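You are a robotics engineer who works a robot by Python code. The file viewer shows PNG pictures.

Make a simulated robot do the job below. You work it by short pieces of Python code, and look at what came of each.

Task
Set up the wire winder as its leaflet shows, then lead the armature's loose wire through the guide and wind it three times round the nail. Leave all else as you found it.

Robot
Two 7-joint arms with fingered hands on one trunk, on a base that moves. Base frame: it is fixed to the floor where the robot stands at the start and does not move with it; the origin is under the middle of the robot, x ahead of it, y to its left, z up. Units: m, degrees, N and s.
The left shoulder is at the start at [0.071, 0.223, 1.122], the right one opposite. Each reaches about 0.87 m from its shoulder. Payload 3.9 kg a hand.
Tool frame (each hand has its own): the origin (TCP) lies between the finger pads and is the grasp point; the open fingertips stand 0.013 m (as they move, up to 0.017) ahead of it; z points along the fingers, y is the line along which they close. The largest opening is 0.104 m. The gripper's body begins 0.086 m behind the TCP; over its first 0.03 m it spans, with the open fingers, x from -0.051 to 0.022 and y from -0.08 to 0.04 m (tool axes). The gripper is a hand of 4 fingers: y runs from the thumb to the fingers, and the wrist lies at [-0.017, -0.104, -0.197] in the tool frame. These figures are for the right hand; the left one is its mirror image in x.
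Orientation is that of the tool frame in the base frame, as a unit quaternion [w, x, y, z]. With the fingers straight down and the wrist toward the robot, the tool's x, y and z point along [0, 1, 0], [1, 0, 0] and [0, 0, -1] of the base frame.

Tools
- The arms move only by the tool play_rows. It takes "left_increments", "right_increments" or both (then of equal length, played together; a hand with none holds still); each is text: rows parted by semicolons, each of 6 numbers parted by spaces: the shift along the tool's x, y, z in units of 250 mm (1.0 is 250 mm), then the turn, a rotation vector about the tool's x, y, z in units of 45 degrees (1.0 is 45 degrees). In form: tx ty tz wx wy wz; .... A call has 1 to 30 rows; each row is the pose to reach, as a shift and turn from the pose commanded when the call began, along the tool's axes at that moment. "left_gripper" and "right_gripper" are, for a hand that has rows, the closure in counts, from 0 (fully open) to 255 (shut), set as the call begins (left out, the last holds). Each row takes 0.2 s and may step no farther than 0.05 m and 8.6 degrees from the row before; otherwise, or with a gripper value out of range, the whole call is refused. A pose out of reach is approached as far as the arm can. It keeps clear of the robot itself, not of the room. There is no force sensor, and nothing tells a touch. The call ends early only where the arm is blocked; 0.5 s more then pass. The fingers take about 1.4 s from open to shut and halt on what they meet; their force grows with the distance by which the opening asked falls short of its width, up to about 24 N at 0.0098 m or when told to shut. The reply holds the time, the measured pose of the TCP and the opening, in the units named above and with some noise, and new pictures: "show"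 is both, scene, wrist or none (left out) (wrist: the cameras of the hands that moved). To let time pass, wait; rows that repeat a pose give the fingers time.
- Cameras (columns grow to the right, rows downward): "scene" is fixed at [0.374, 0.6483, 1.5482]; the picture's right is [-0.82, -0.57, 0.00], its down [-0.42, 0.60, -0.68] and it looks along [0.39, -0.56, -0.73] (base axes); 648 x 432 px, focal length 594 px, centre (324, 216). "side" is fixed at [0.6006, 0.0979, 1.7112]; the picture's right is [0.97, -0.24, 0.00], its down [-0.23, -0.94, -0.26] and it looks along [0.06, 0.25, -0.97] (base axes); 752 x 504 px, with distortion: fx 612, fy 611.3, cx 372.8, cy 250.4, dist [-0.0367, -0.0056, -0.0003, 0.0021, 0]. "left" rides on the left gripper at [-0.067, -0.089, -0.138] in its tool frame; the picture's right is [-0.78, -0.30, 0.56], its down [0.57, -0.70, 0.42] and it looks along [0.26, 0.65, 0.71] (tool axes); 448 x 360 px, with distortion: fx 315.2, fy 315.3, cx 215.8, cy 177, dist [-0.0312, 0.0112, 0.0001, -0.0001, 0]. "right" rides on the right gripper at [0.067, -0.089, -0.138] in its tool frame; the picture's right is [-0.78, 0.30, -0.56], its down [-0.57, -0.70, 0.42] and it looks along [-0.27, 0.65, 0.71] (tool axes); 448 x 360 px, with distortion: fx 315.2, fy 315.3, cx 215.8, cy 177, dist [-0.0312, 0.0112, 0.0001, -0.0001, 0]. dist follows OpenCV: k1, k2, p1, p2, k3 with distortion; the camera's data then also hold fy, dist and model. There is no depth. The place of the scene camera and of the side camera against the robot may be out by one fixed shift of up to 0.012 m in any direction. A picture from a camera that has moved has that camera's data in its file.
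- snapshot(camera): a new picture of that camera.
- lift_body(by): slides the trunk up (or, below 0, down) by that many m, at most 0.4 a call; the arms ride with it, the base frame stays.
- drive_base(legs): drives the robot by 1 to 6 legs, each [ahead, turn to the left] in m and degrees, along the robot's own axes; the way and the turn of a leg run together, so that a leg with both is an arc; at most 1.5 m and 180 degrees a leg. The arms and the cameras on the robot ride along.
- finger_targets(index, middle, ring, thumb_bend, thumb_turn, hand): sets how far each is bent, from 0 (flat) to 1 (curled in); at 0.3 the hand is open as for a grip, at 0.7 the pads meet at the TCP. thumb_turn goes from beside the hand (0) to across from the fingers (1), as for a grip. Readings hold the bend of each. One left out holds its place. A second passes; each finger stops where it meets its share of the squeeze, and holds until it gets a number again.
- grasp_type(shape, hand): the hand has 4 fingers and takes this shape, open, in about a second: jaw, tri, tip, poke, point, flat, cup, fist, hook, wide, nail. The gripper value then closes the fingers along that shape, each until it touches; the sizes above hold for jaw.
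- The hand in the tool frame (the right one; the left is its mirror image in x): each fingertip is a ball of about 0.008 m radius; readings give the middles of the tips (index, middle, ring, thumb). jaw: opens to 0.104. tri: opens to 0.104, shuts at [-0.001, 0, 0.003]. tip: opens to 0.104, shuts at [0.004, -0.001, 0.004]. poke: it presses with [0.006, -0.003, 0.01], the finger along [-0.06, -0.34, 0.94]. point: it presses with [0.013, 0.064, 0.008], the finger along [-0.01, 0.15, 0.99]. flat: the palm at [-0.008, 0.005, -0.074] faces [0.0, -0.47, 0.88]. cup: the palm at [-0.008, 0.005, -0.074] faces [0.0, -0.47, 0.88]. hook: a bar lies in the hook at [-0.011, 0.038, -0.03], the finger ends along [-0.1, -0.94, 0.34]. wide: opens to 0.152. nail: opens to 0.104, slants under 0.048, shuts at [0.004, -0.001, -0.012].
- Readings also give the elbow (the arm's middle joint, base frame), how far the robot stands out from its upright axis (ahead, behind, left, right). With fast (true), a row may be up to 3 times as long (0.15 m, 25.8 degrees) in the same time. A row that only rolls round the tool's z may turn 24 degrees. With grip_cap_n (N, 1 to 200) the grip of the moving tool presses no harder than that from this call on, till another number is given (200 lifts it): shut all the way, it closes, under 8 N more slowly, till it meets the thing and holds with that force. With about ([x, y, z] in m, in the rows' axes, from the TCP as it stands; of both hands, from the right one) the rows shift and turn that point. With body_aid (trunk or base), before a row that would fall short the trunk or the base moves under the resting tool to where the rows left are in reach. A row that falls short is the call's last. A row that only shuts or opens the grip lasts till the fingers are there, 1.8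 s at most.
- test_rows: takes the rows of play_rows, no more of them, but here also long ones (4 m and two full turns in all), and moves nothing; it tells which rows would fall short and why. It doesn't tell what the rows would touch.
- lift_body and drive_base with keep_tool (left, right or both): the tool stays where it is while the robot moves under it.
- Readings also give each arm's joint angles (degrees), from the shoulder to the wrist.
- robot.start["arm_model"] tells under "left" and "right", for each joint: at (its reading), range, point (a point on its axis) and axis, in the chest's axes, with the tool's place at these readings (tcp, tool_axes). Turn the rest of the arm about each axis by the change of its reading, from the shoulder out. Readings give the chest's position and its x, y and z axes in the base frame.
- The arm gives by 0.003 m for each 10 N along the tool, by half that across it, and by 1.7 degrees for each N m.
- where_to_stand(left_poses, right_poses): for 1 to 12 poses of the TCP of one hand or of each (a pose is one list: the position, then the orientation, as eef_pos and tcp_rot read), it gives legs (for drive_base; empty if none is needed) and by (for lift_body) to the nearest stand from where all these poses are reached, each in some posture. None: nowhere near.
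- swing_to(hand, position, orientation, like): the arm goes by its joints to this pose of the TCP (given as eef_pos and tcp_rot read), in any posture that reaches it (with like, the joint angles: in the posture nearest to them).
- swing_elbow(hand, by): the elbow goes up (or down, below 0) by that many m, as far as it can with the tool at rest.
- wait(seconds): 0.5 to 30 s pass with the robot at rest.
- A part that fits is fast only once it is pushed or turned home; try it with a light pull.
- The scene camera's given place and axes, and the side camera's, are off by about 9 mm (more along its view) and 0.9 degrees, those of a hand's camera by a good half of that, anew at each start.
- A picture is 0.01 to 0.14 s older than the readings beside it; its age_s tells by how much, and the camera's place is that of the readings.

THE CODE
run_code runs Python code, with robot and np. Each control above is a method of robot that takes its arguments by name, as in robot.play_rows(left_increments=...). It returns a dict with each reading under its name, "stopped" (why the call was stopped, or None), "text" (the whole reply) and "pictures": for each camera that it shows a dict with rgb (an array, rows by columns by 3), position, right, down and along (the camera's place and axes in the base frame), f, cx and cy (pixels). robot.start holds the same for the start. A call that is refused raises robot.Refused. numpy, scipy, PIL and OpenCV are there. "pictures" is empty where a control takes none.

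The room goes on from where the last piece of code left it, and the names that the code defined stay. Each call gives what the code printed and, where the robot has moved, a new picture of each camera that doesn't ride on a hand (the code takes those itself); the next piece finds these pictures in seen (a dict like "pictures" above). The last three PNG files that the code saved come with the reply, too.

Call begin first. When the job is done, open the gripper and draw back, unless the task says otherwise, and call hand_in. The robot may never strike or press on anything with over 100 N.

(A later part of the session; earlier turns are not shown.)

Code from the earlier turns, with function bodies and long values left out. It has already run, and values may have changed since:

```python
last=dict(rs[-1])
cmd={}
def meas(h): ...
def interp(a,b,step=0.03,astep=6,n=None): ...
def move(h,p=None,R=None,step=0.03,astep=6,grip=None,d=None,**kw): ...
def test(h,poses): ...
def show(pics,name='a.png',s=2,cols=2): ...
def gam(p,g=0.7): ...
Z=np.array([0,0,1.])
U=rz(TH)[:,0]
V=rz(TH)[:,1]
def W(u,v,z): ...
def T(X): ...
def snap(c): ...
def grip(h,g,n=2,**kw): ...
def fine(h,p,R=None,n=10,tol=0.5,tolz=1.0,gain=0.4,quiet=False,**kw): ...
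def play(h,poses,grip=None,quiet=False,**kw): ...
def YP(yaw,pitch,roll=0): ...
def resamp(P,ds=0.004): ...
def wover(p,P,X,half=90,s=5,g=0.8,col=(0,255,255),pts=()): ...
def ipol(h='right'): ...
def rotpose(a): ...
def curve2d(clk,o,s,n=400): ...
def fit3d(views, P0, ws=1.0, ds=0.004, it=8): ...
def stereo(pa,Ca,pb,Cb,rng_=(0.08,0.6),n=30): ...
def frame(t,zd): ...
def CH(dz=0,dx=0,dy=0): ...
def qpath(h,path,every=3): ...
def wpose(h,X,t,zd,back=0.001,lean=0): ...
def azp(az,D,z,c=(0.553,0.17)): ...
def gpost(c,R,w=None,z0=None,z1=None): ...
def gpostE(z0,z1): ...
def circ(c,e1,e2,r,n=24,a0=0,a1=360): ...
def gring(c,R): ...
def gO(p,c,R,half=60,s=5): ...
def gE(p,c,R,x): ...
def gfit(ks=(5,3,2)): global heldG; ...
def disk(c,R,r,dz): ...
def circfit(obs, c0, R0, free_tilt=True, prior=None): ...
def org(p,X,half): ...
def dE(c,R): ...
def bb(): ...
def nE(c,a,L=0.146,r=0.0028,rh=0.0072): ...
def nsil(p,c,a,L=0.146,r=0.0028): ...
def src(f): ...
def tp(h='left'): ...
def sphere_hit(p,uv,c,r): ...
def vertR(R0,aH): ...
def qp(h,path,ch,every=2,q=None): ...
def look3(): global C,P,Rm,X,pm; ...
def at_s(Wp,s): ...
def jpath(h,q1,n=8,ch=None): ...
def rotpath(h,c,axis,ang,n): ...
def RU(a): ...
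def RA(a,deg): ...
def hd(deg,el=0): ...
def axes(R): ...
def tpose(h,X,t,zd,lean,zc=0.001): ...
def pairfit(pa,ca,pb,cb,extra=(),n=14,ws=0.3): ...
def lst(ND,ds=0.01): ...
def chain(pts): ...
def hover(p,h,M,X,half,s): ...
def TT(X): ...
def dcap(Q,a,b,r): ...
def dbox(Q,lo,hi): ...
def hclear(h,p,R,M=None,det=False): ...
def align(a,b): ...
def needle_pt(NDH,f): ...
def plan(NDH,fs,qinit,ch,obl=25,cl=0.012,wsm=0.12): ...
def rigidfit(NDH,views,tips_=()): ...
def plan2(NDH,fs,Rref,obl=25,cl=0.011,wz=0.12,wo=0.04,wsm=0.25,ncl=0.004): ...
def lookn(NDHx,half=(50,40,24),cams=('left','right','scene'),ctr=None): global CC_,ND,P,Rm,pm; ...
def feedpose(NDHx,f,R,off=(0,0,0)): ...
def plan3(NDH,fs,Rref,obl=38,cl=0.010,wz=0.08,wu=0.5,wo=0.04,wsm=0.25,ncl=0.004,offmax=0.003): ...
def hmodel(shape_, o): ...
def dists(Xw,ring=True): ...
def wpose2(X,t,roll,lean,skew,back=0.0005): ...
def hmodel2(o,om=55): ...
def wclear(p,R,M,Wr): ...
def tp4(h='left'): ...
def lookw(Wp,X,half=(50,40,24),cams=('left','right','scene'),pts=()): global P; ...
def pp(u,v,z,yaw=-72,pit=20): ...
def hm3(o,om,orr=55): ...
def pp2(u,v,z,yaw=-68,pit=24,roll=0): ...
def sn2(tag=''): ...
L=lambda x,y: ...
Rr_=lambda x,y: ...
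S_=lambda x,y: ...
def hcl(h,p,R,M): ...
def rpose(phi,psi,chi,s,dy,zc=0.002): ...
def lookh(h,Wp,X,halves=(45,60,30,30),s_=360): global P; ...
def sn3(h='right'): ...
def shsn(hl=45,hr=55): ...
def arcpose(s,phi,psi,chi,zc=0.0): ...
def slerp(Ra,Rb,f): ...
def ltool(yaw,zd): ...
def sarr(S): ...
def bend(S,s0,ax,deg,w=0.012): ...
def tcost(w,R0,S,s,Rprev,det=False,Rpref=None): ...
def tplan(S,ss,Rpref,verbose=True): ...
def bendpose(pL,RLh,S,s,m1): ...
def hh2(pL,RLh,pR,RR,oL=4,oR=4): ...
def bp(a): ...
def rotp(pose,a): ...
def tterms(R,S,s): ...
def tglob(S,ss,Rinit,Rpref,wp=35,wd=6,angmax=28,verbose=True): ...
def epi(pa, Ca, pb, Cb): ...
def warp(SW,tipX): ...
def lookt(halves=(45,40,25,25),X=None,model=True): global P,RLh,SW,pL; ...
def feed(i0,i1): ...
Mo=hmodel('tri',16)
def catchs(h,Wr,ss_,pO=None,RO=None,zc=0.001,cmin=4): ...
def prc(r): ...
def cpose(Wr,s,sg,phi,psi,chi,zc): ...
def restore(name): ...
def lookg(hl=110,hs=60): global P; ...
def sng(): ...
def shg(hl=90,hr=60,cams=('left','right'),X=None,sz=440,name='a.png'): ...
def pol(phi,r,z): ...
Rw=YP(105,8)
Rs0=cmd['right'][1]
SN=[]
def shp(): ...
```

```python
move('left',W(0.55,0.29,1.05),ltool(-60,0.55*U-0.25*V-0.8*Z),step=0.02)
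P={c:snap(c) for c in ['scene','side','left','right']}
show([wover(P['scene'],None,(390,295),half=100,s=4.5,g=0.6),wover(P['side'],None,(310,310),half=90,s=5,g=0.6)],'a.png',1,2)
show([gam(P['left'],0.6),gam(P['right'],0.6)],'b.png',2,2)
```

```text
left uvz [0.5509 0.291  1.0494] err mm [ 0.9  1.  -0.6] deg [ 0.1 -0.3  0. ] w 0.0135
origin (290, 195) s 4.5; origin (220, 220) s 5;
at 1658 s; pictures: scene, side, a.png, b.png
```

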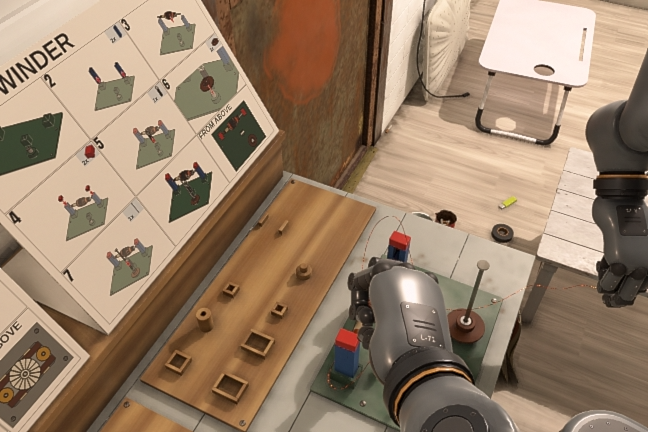

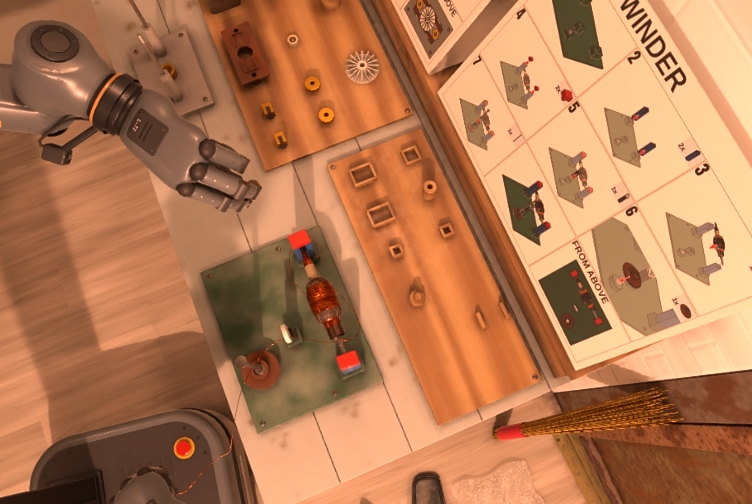

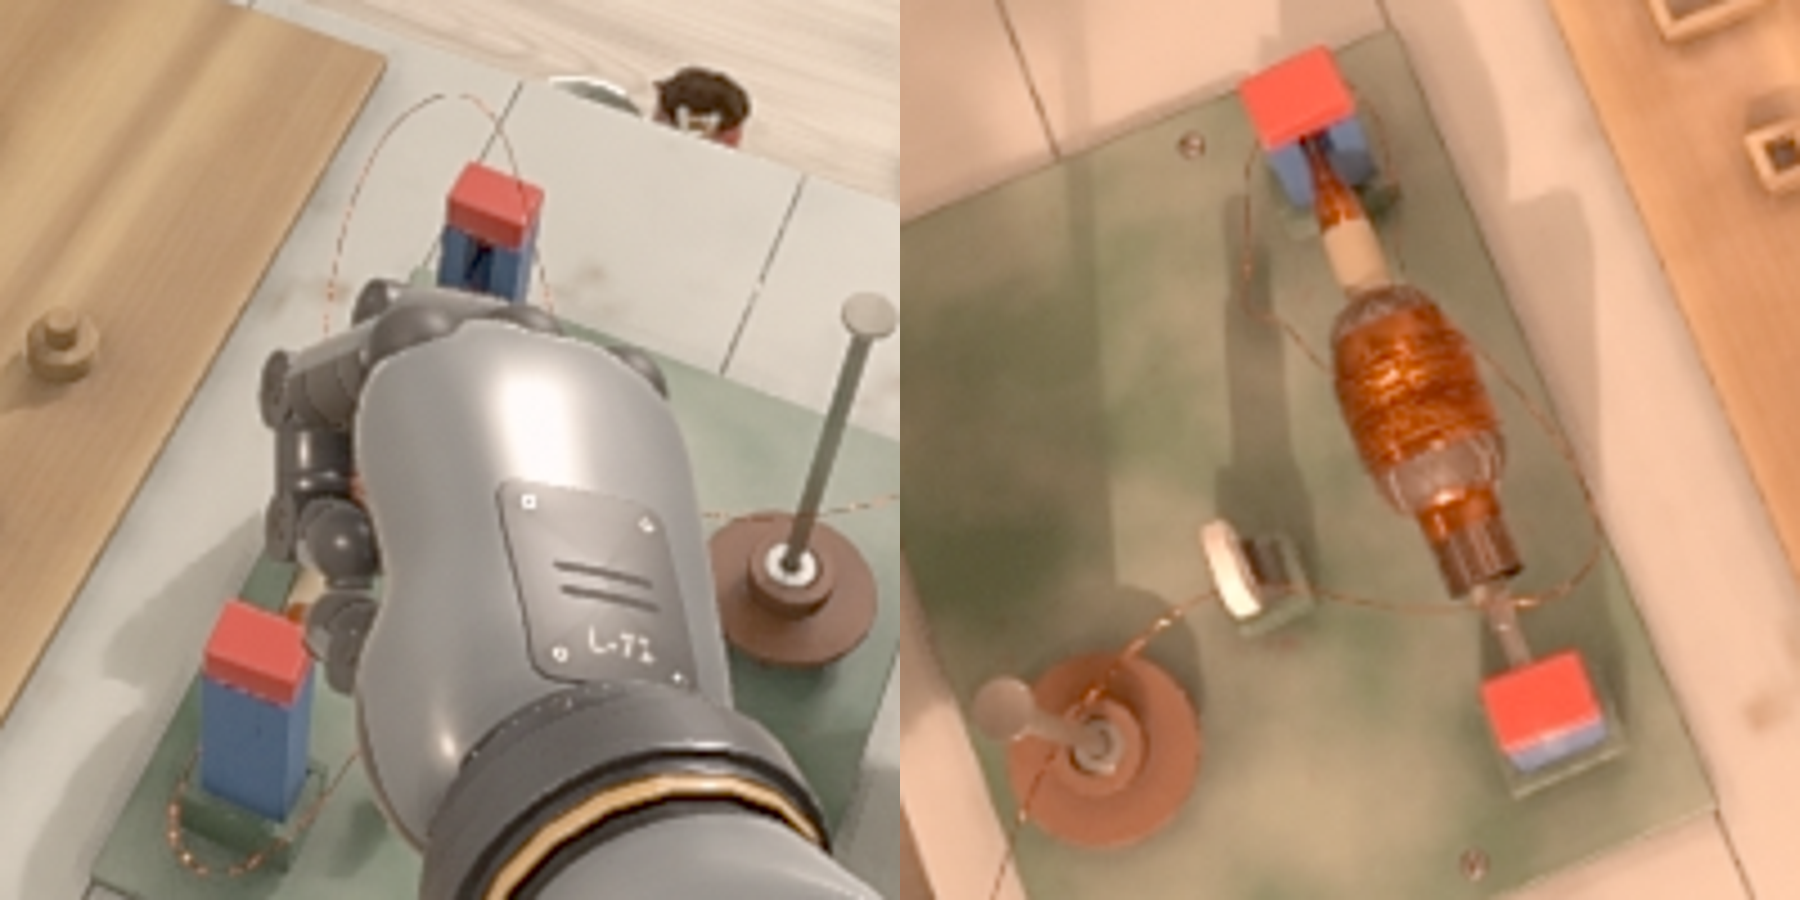

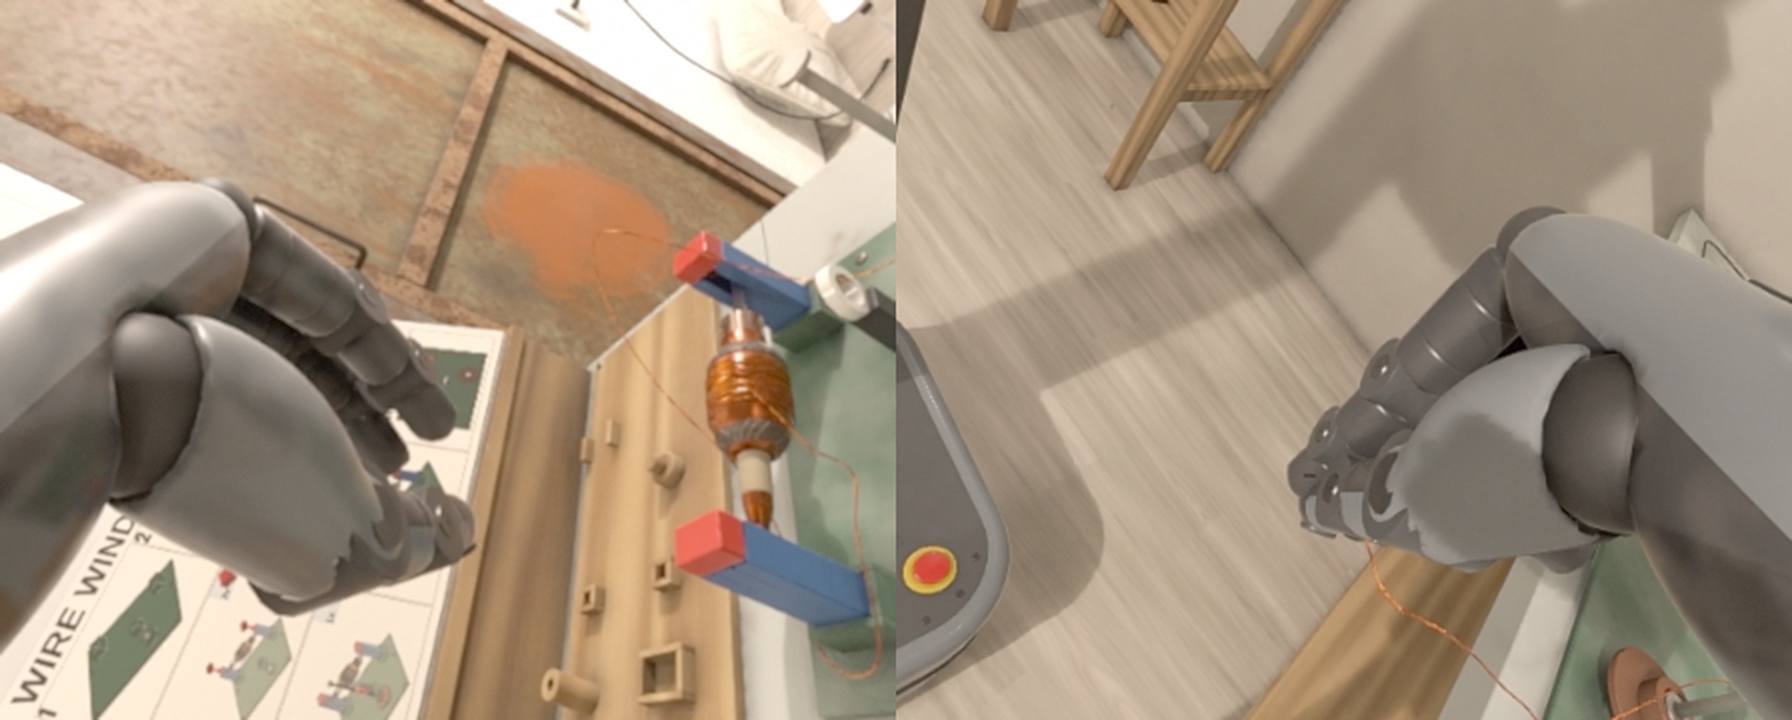

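```python
sl=[(1265,590),(1320,595),(1380,605),(1450,610),(1520,605),(1570,592),(1595,560),(1598,520),(1580,470),(1545,420),(1500,372),(1455,330),(1415,290),(1398,240),(1392,170),(1378,120)]
ll=[(812,283),(780,273),(740,262),(700,252),(660,240),(625,232),(603,232),(595,245),(596,275),(610,315),(635,355),(665,392),(700,428),(730,460),(770,515),(800,570)]
LP=epi(P['side'],curve2d([(x-900,y) for x,y in sl],(220,220),5,60),P['left'],curve2d(ll,(0,0),2,300))
print(np.round([T(x) for x in LP[::3]],3),sarr(LP)[-1])
show([wover(P['scene'],LP,(390,295),half=100,s=4,g=0.6),wover(P['left'],LP,(350,180),half=100,s=4,g=0.6)],'a.png',1,2)
```

```text
[[0.535 0.132 0.898]
 [0.545 0.124 0.91 ]
 [0.556 0.116 0.925]
 [0.566 0.108 0.939]
 [0.576 0.101 0.956]
 [0.587 0.095 0.971]
 [0.597 0.092 0.975]
 [0.607 0.091 0.972]
 [0.616 0.097 0.964]
 [0.621 0.108 0.954]
 [0.621 0.12  0.947]
 [0.62  0.133 0.939]
 [0.617 0.144 0.932]
 [0.612 0.157 0.925]
 [0.608 0.169 0.916]
 [0.603 0.182 0.906]
 [0.6   0.198 0.887]
 [0.601 0.216 0.864]
 [0.605 0.233 0.847]
 [0.604 0.24  0.853]] 0.33705769136578845
origin (290, 195) s 4; origin (250, 80) s 4;
at 1658 s; pictures: a.png
```

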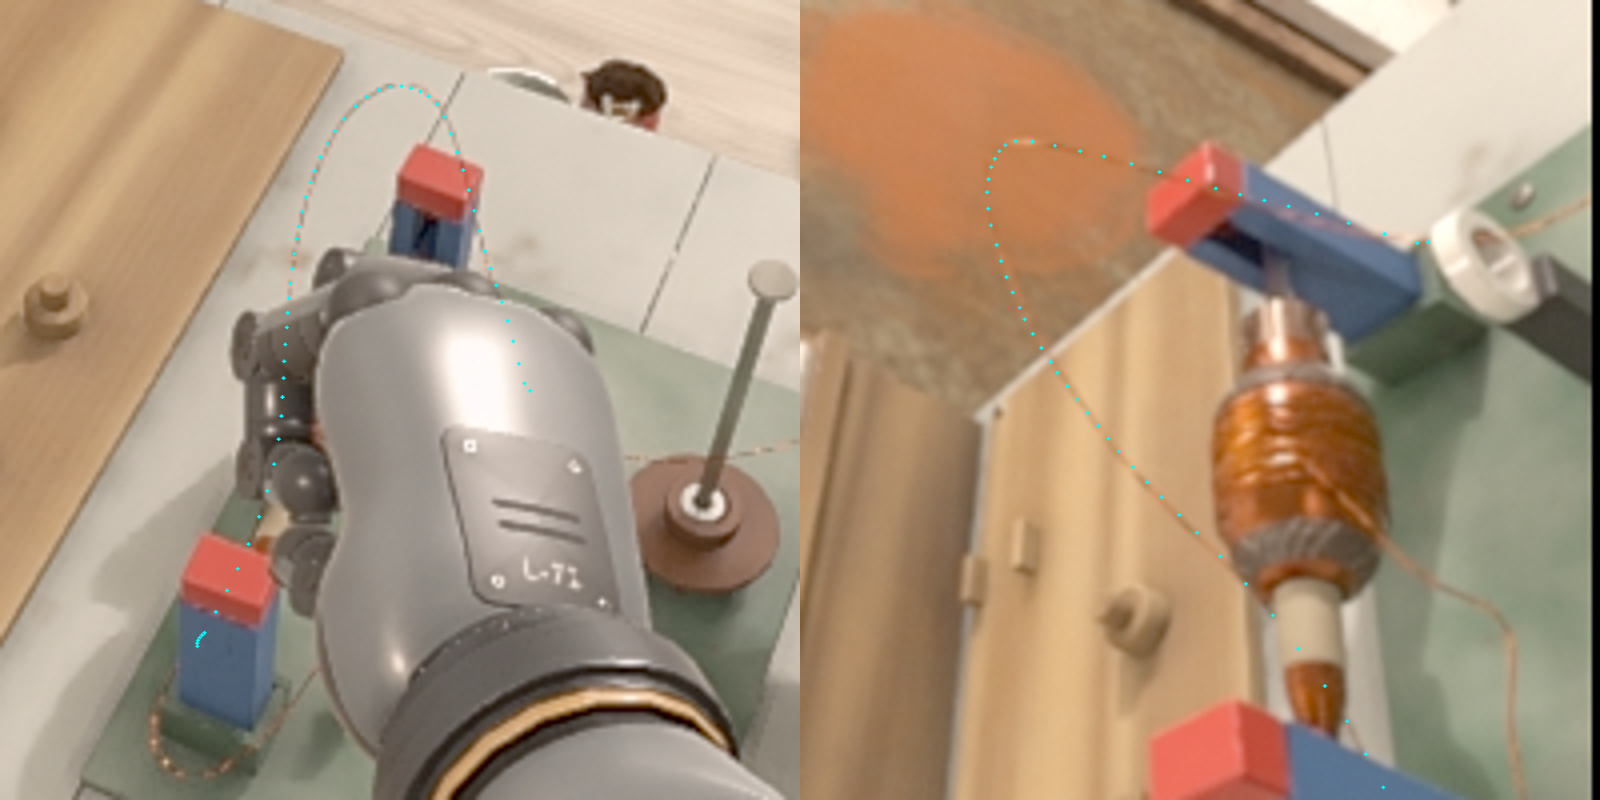

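```python
LPs=resamp(LP[:50],0.002)
dL=sarr(LPs); i0=np.argmin(np.linalg.norm(LPs-W(0.621,0.122,0.946),axis=1)); Xg=LPs[i0]; tg=LPs[i0+5]-LPs[i0-5]; tg/=np.linalg.norm(tg); print(T(Xg),T(tg))
yv=U-(U@tg)*tg; yv/=np.linalg.norm(yv); Rg=np.stack([tg,yv,np.cross(tg,yv)],1); pg=Xg-0.001*Rg[:,2]
print(T(Rg[:,2]),hclear('left',pg,Rg,Mo,True),[round(wclear(pg-k*Rg[:,2],Rg,Mo,LPs)*1000) for k in (0,0.01,0.02,0.03)])
Re=ltool(-12,-0.12*V-Z-0.05*U); pe=W(0.648,0.124,0.882)
pathF=interp((pg,Rg),(W(0.640,0.123,0.918),slerp(Rg,Re,0.5)),0.004,2); pathF+=interp(pathF[-1],(pe,Re),0.004,2)
print([round(hclear('left',p,R,Mo)*1000) for p,R in pathF],hclear('left',pe,Re,Mo,True))
app=interp(cmd['left'],(pg-0.07*Rg[:,2],Rg),0.02,5)+[(pg-0.03*Rg[:,2],Rg)]
print([round(hclear('left',p,R,Mo)*1000) for p,R in app])
test('left',app+[(pg,Rg)]+pathF[::4])
```

```text
[0.6213 0.1214 0.9462] [-0.0623  0.8482 -0.5259]
[-0.     -0.527  -0.8499] {'arm': 38, 'post': 33, 'nail': 84, 'plate': 105, 'guide': 78} [7, 9, 15, 23]
[32, 32, 31, 30, 28, 27, 25, 24, 24, 22, 21, 20, 19, 18, 17, 16, 14, 13, 12] {'arm': 12, 'post': 40, 'nail': 65, 'plate': 44, 'guide': 67}
[116, 111, 107, 103, 99, 97, 94, 92, 90, 89, 89, 89, 91, 93, 93, 91, 90, 89, 57]
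every row is in reach
left fingertips at the last pose, as now bent (base frame): [[0.637, 0.207, 0.887], [0.638, 0.226, 0.884], [0.618, 0.255, 0.938], [0.606, 0.217, 0.887]]
at 1658 s; pictures: scene, side
```

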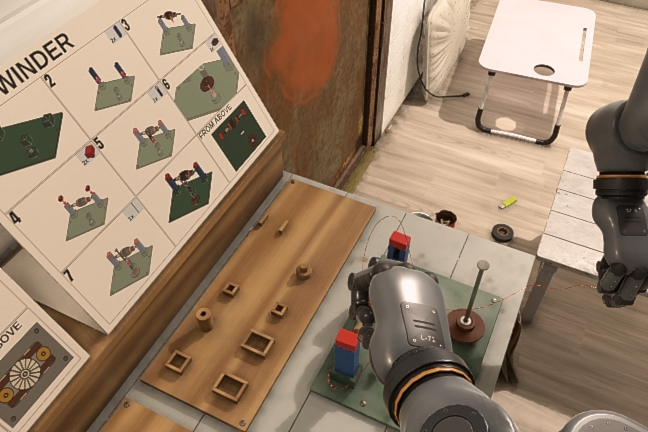

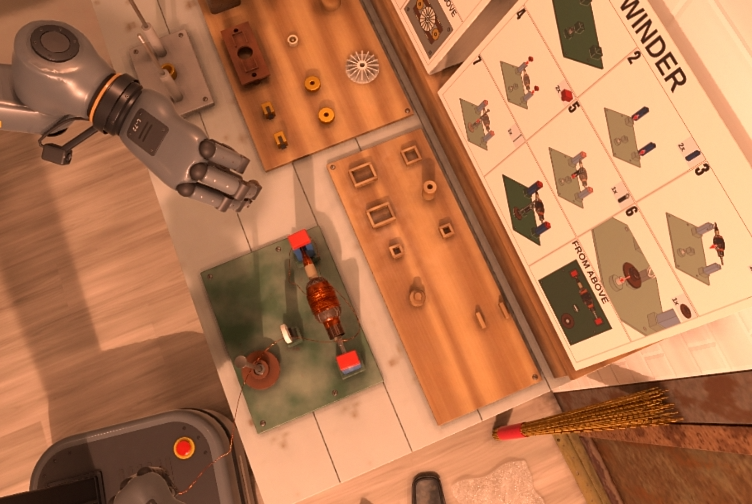

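```python
play('left',app,212); print(tp(),last['left_joint angles'])
lookh('left',LPs[::2],Xg,(90,60,50,50))
```

```text
left uvz [0.6212 0.139  0.9734] err mm [-0.1  1.3  0.8] deg [ 0.1 -0.1 -0.4] w 0.0158
[[-7.4, 15.9, 3.5], [11.4, 16.1, 4.0], [0.3, -17.6, 3.1]] [30.7, 66.7, -67.3, 97.1, 23.3, -18.0, 97.6]
origin (147, 162) s 4.0; origin (642, 474) s 6.0; origin (317, 191) s 7.2; origin (305, 263) s 7.2;
at 1662 s; pictures: scene, side, a.png
```

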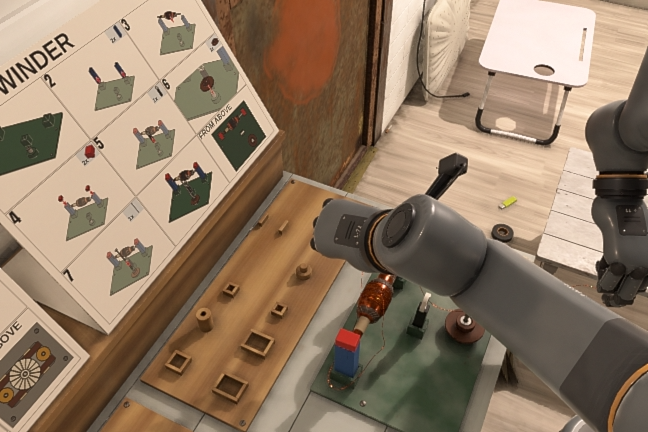

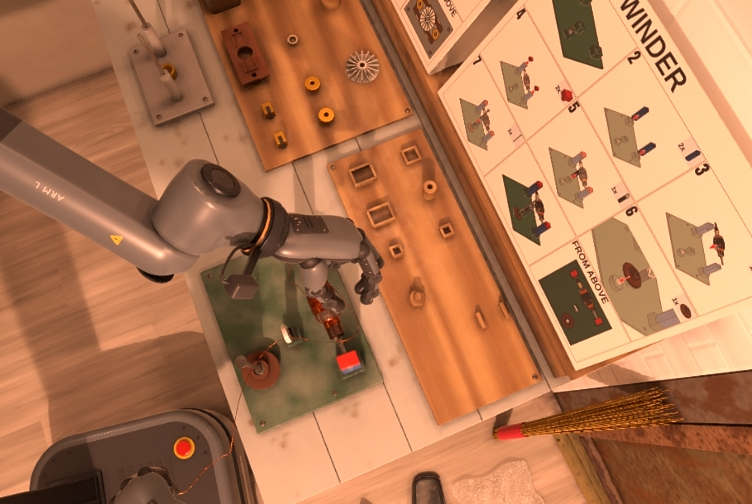

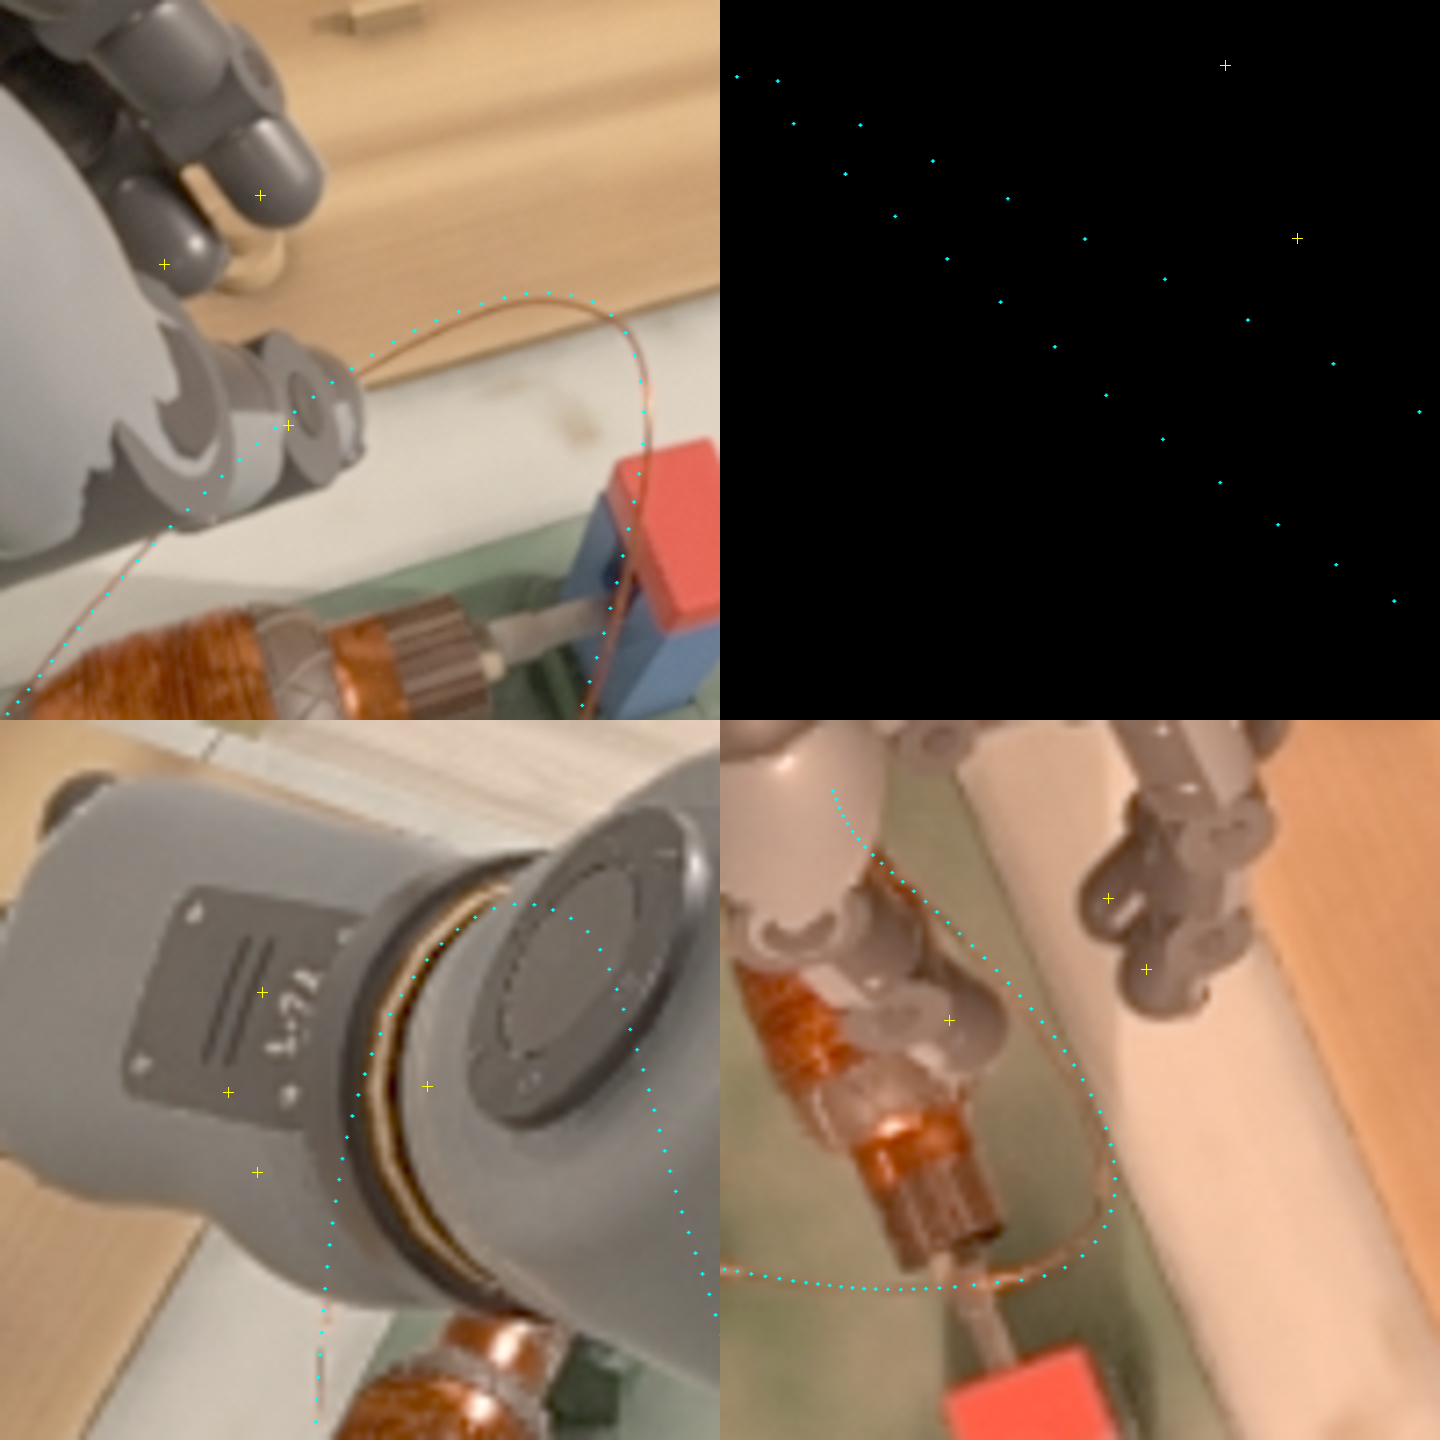

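```python
pg2=pg-0.0008*U
move('left',pg2,Rg,step=0.008); fine('left',pg2,Rg)
SN=[]; sng()
grip('left',235); sng(); grip('left',255,3); sng(); print(tp())
def shl(): show([wover(s[c],None,X,half=hh_,s=250/hh_,g=0.6) for c,hh_,X in (('left',130,(300,230)),('side',70,W(0.58,0.12,0.92)),('scene',70,W(0.56,0.14,0.9))) for s in SN],'a.png',1,len(SN))
shl()
```

```text
left uvz [0.6221 0.1216 0.9474] err mm [ 1.6 -0.3  0.3] deg [ 0.2 -0.2 -0.3] w 0.0158
left uvz [0.6201 0.1221 0.9479] off [-0.4  0.1  0.8] [-0.24 -0.   -0.05] w 0.0158 it 7
[[-7.0, 4.1, 3.2], [11.3, 0.7, 4.1], [1.3, -3.4, 3.1]]
origin (170, 100) s 1.9230769230769231; origin (170, 100) s 1.9230769230769231; origin (170, 100) s 1.9230769230769231; origin (257, 260) s 3.5714285714285716; origin (257, 260) s 3.5714285714285716; origin (257, 260) s 3.5714285714285716; origin (332, 219) s 3.5714285714285716; origin (332, 219) s 3.5714285714285716; origin (332, 219) s 3.5714285714285716;
at 1670 s; pictures: scene, side, a.png
```

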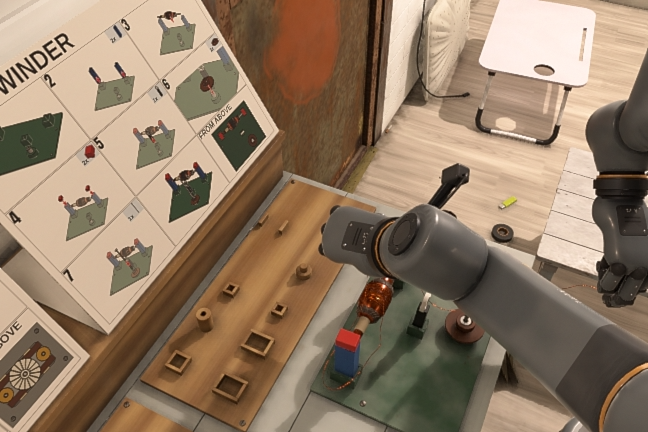

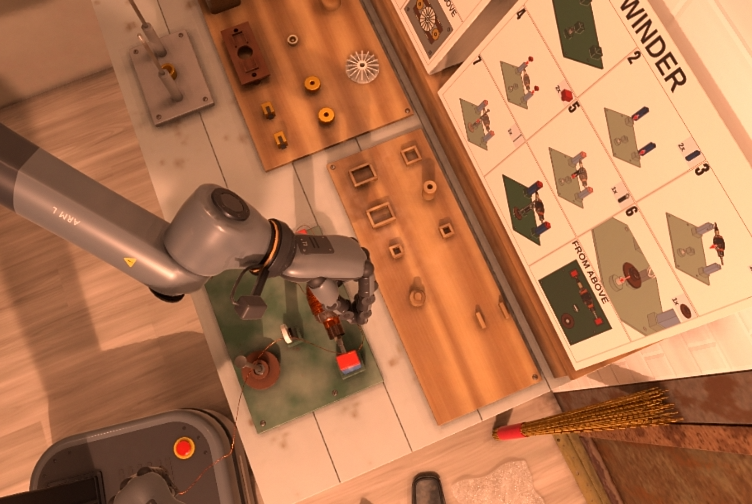

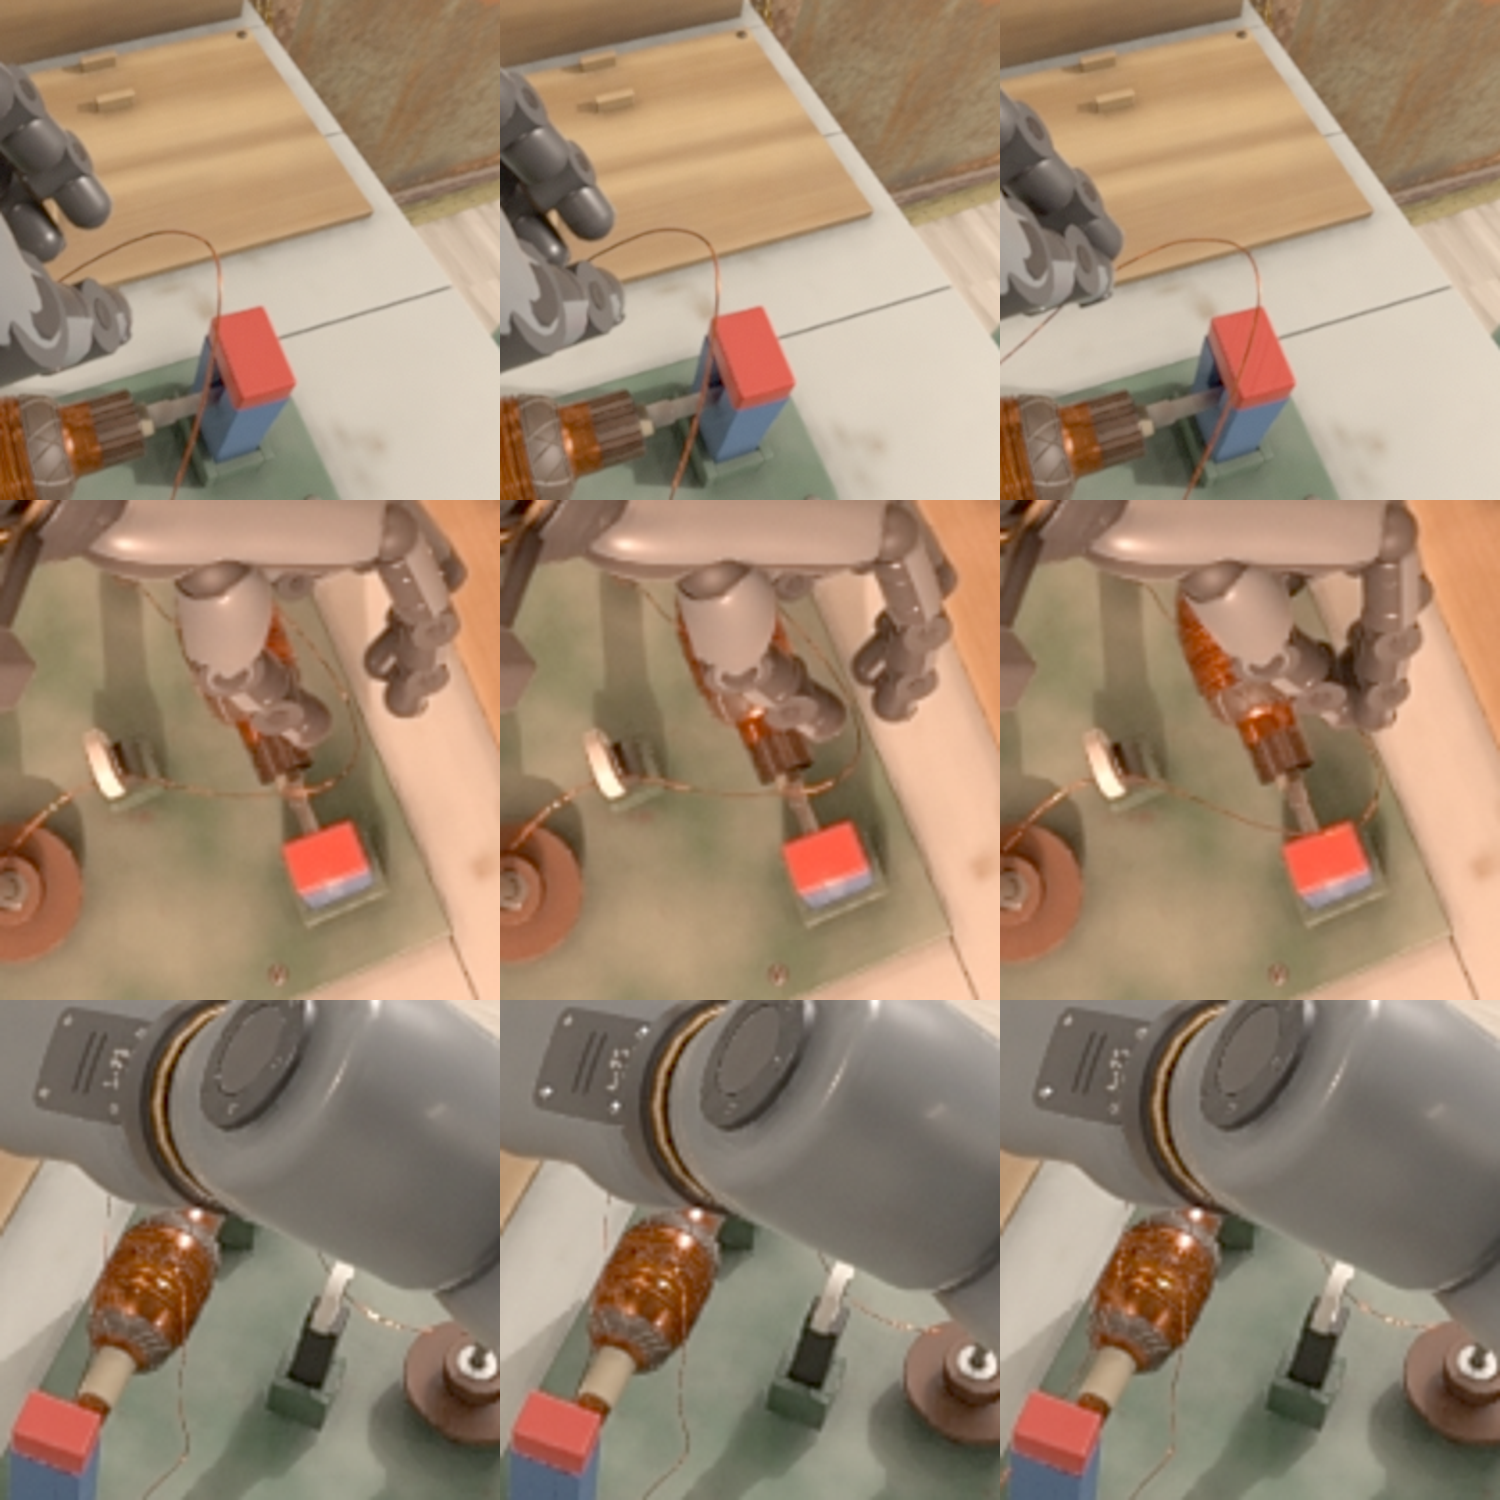

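```python
pe=W(0.654,0.15,0.885); Re=ltool(-5,-0.12*V-Z-0.08*U)
print(hclear('left',pe,Re,Mo,True))
SN=[]
move('left',W(0.632,0.138,0.936),slerp(Rg,Re,0.2),step=0.004,astep=2); sng()
move('left',W(0.644,0.146,0.918),slerp(Rg,Re,0.5),step=0.004,astep=2); sng(); print(tp())
shl()
```

```text
{'arm': 16, 'post': 62, 'nail': 80, 'plate': 46, 'guide': 77}
left uvz [0.6334 0.1378 0.9372] err mm [ 1.4 -0.2  1.2] deg [-0.1 -0.2  0. ] w 0.0
left uvz [0.6444 0.1462 0.9181] err mm [0.4 0.2 0.1] deg [-0.  -0.2  0.2] w 0.0
[[-7.0, 4.1, 3.2], [11.2, 3.9, 2.2], [-0.4, -4.2, 3.1]]
origin (170, 100) s 1.9230769230769231; origin (170, 100) s 1.9230769230769231; origin (257, 260) s 3.5714285714285716; origin (257, 260) s 3.5714285714285716; origin (332, 219) s 3.5714285714285716; origin (332, 219) s 3.5714285714285716;
at 1674 s; pictures: scene, side, a.png
```

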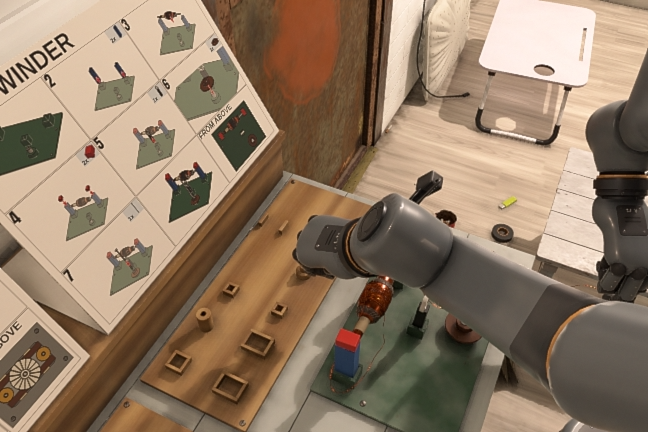

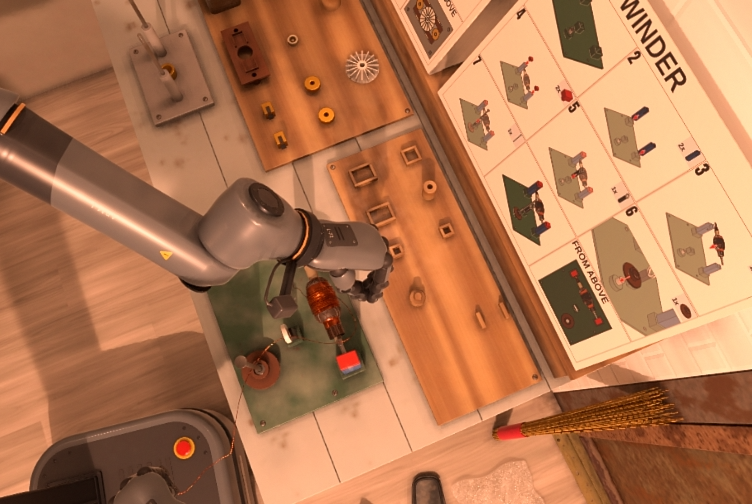

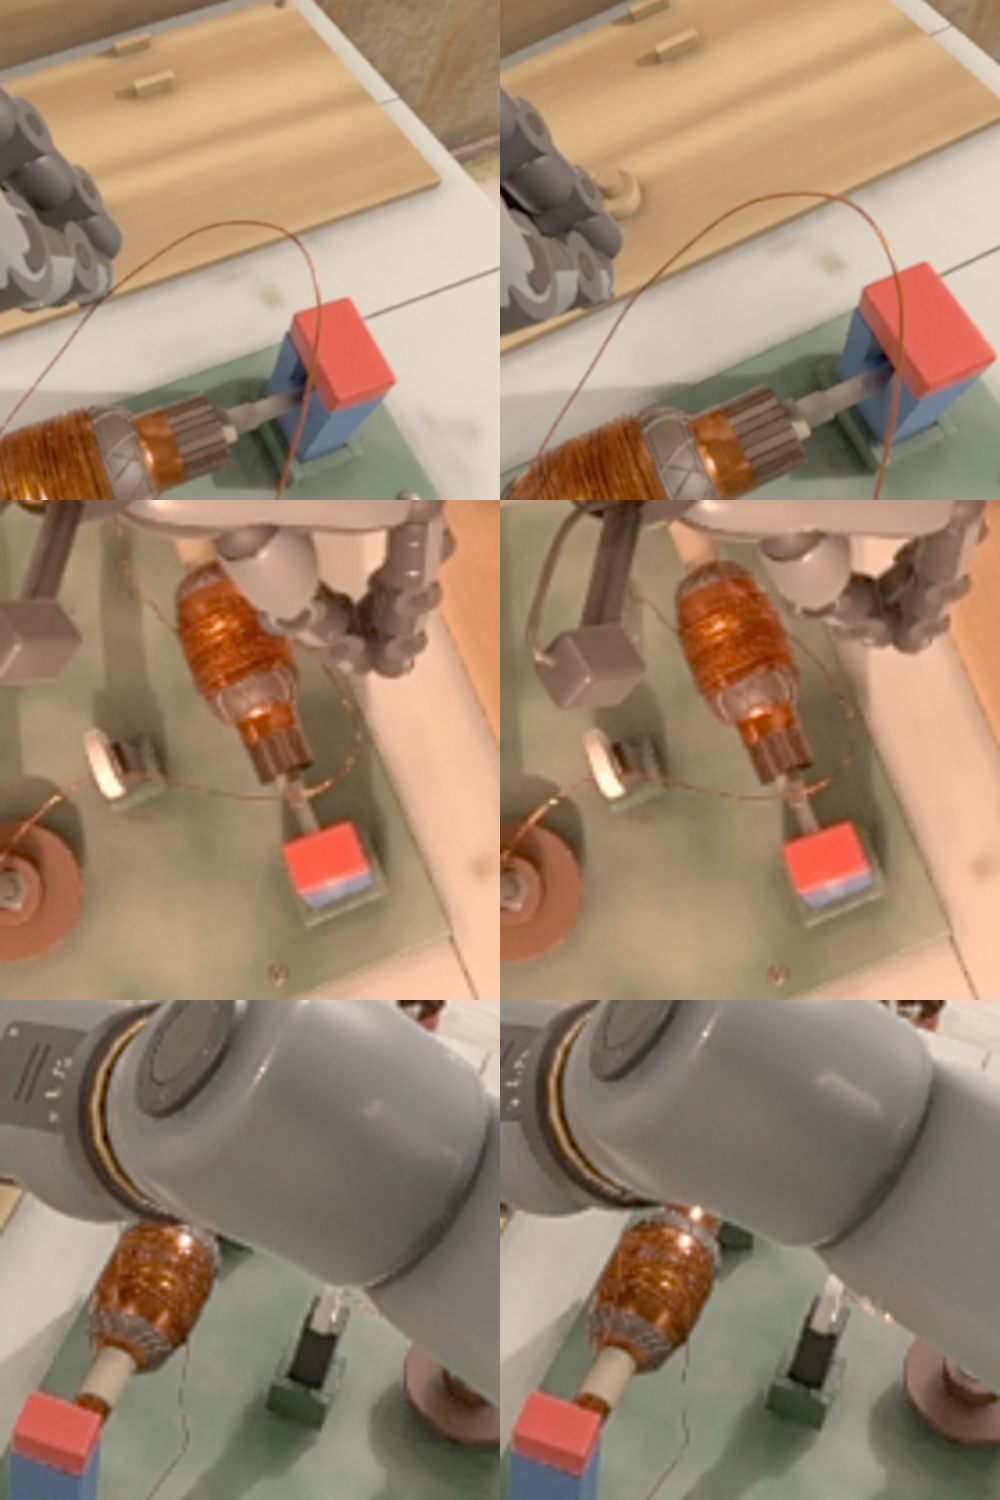

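```python
move('left',W(0.65,0.15,0.95),slerp(Rg,Re,0.3),step=0.01); move('left',pg-0.03*Rg[:,2],Rg,step=0.01); grip('left',212)
P={c:snap(c) for c in ['scene','side','left']}
show([wover(P['left'],LPs[::2],(250,260),half=100,s=4.5,g=0.6),wover(P['side'],LPs[::2],W(0.59,0.12,0.94),half=45,s=10,g=0.6)],'a.png',1,2)
```

```text
left uvz [0.6514 0.1491 0.9506] err mm [ 1.4 -0.9  0.6] deg [ 0.2 -0.3  0. ] w 0.0
left uvz [0.621  0.1378 0.9728] err mm [-0.3  0.1  0.2] deg [ 0.2 -0.3  0. ] w 0.0
origin (150, 160) s 4.5; origin (288, 280) s 10;
at 1680 s; pictures: scene, side, a.png
```

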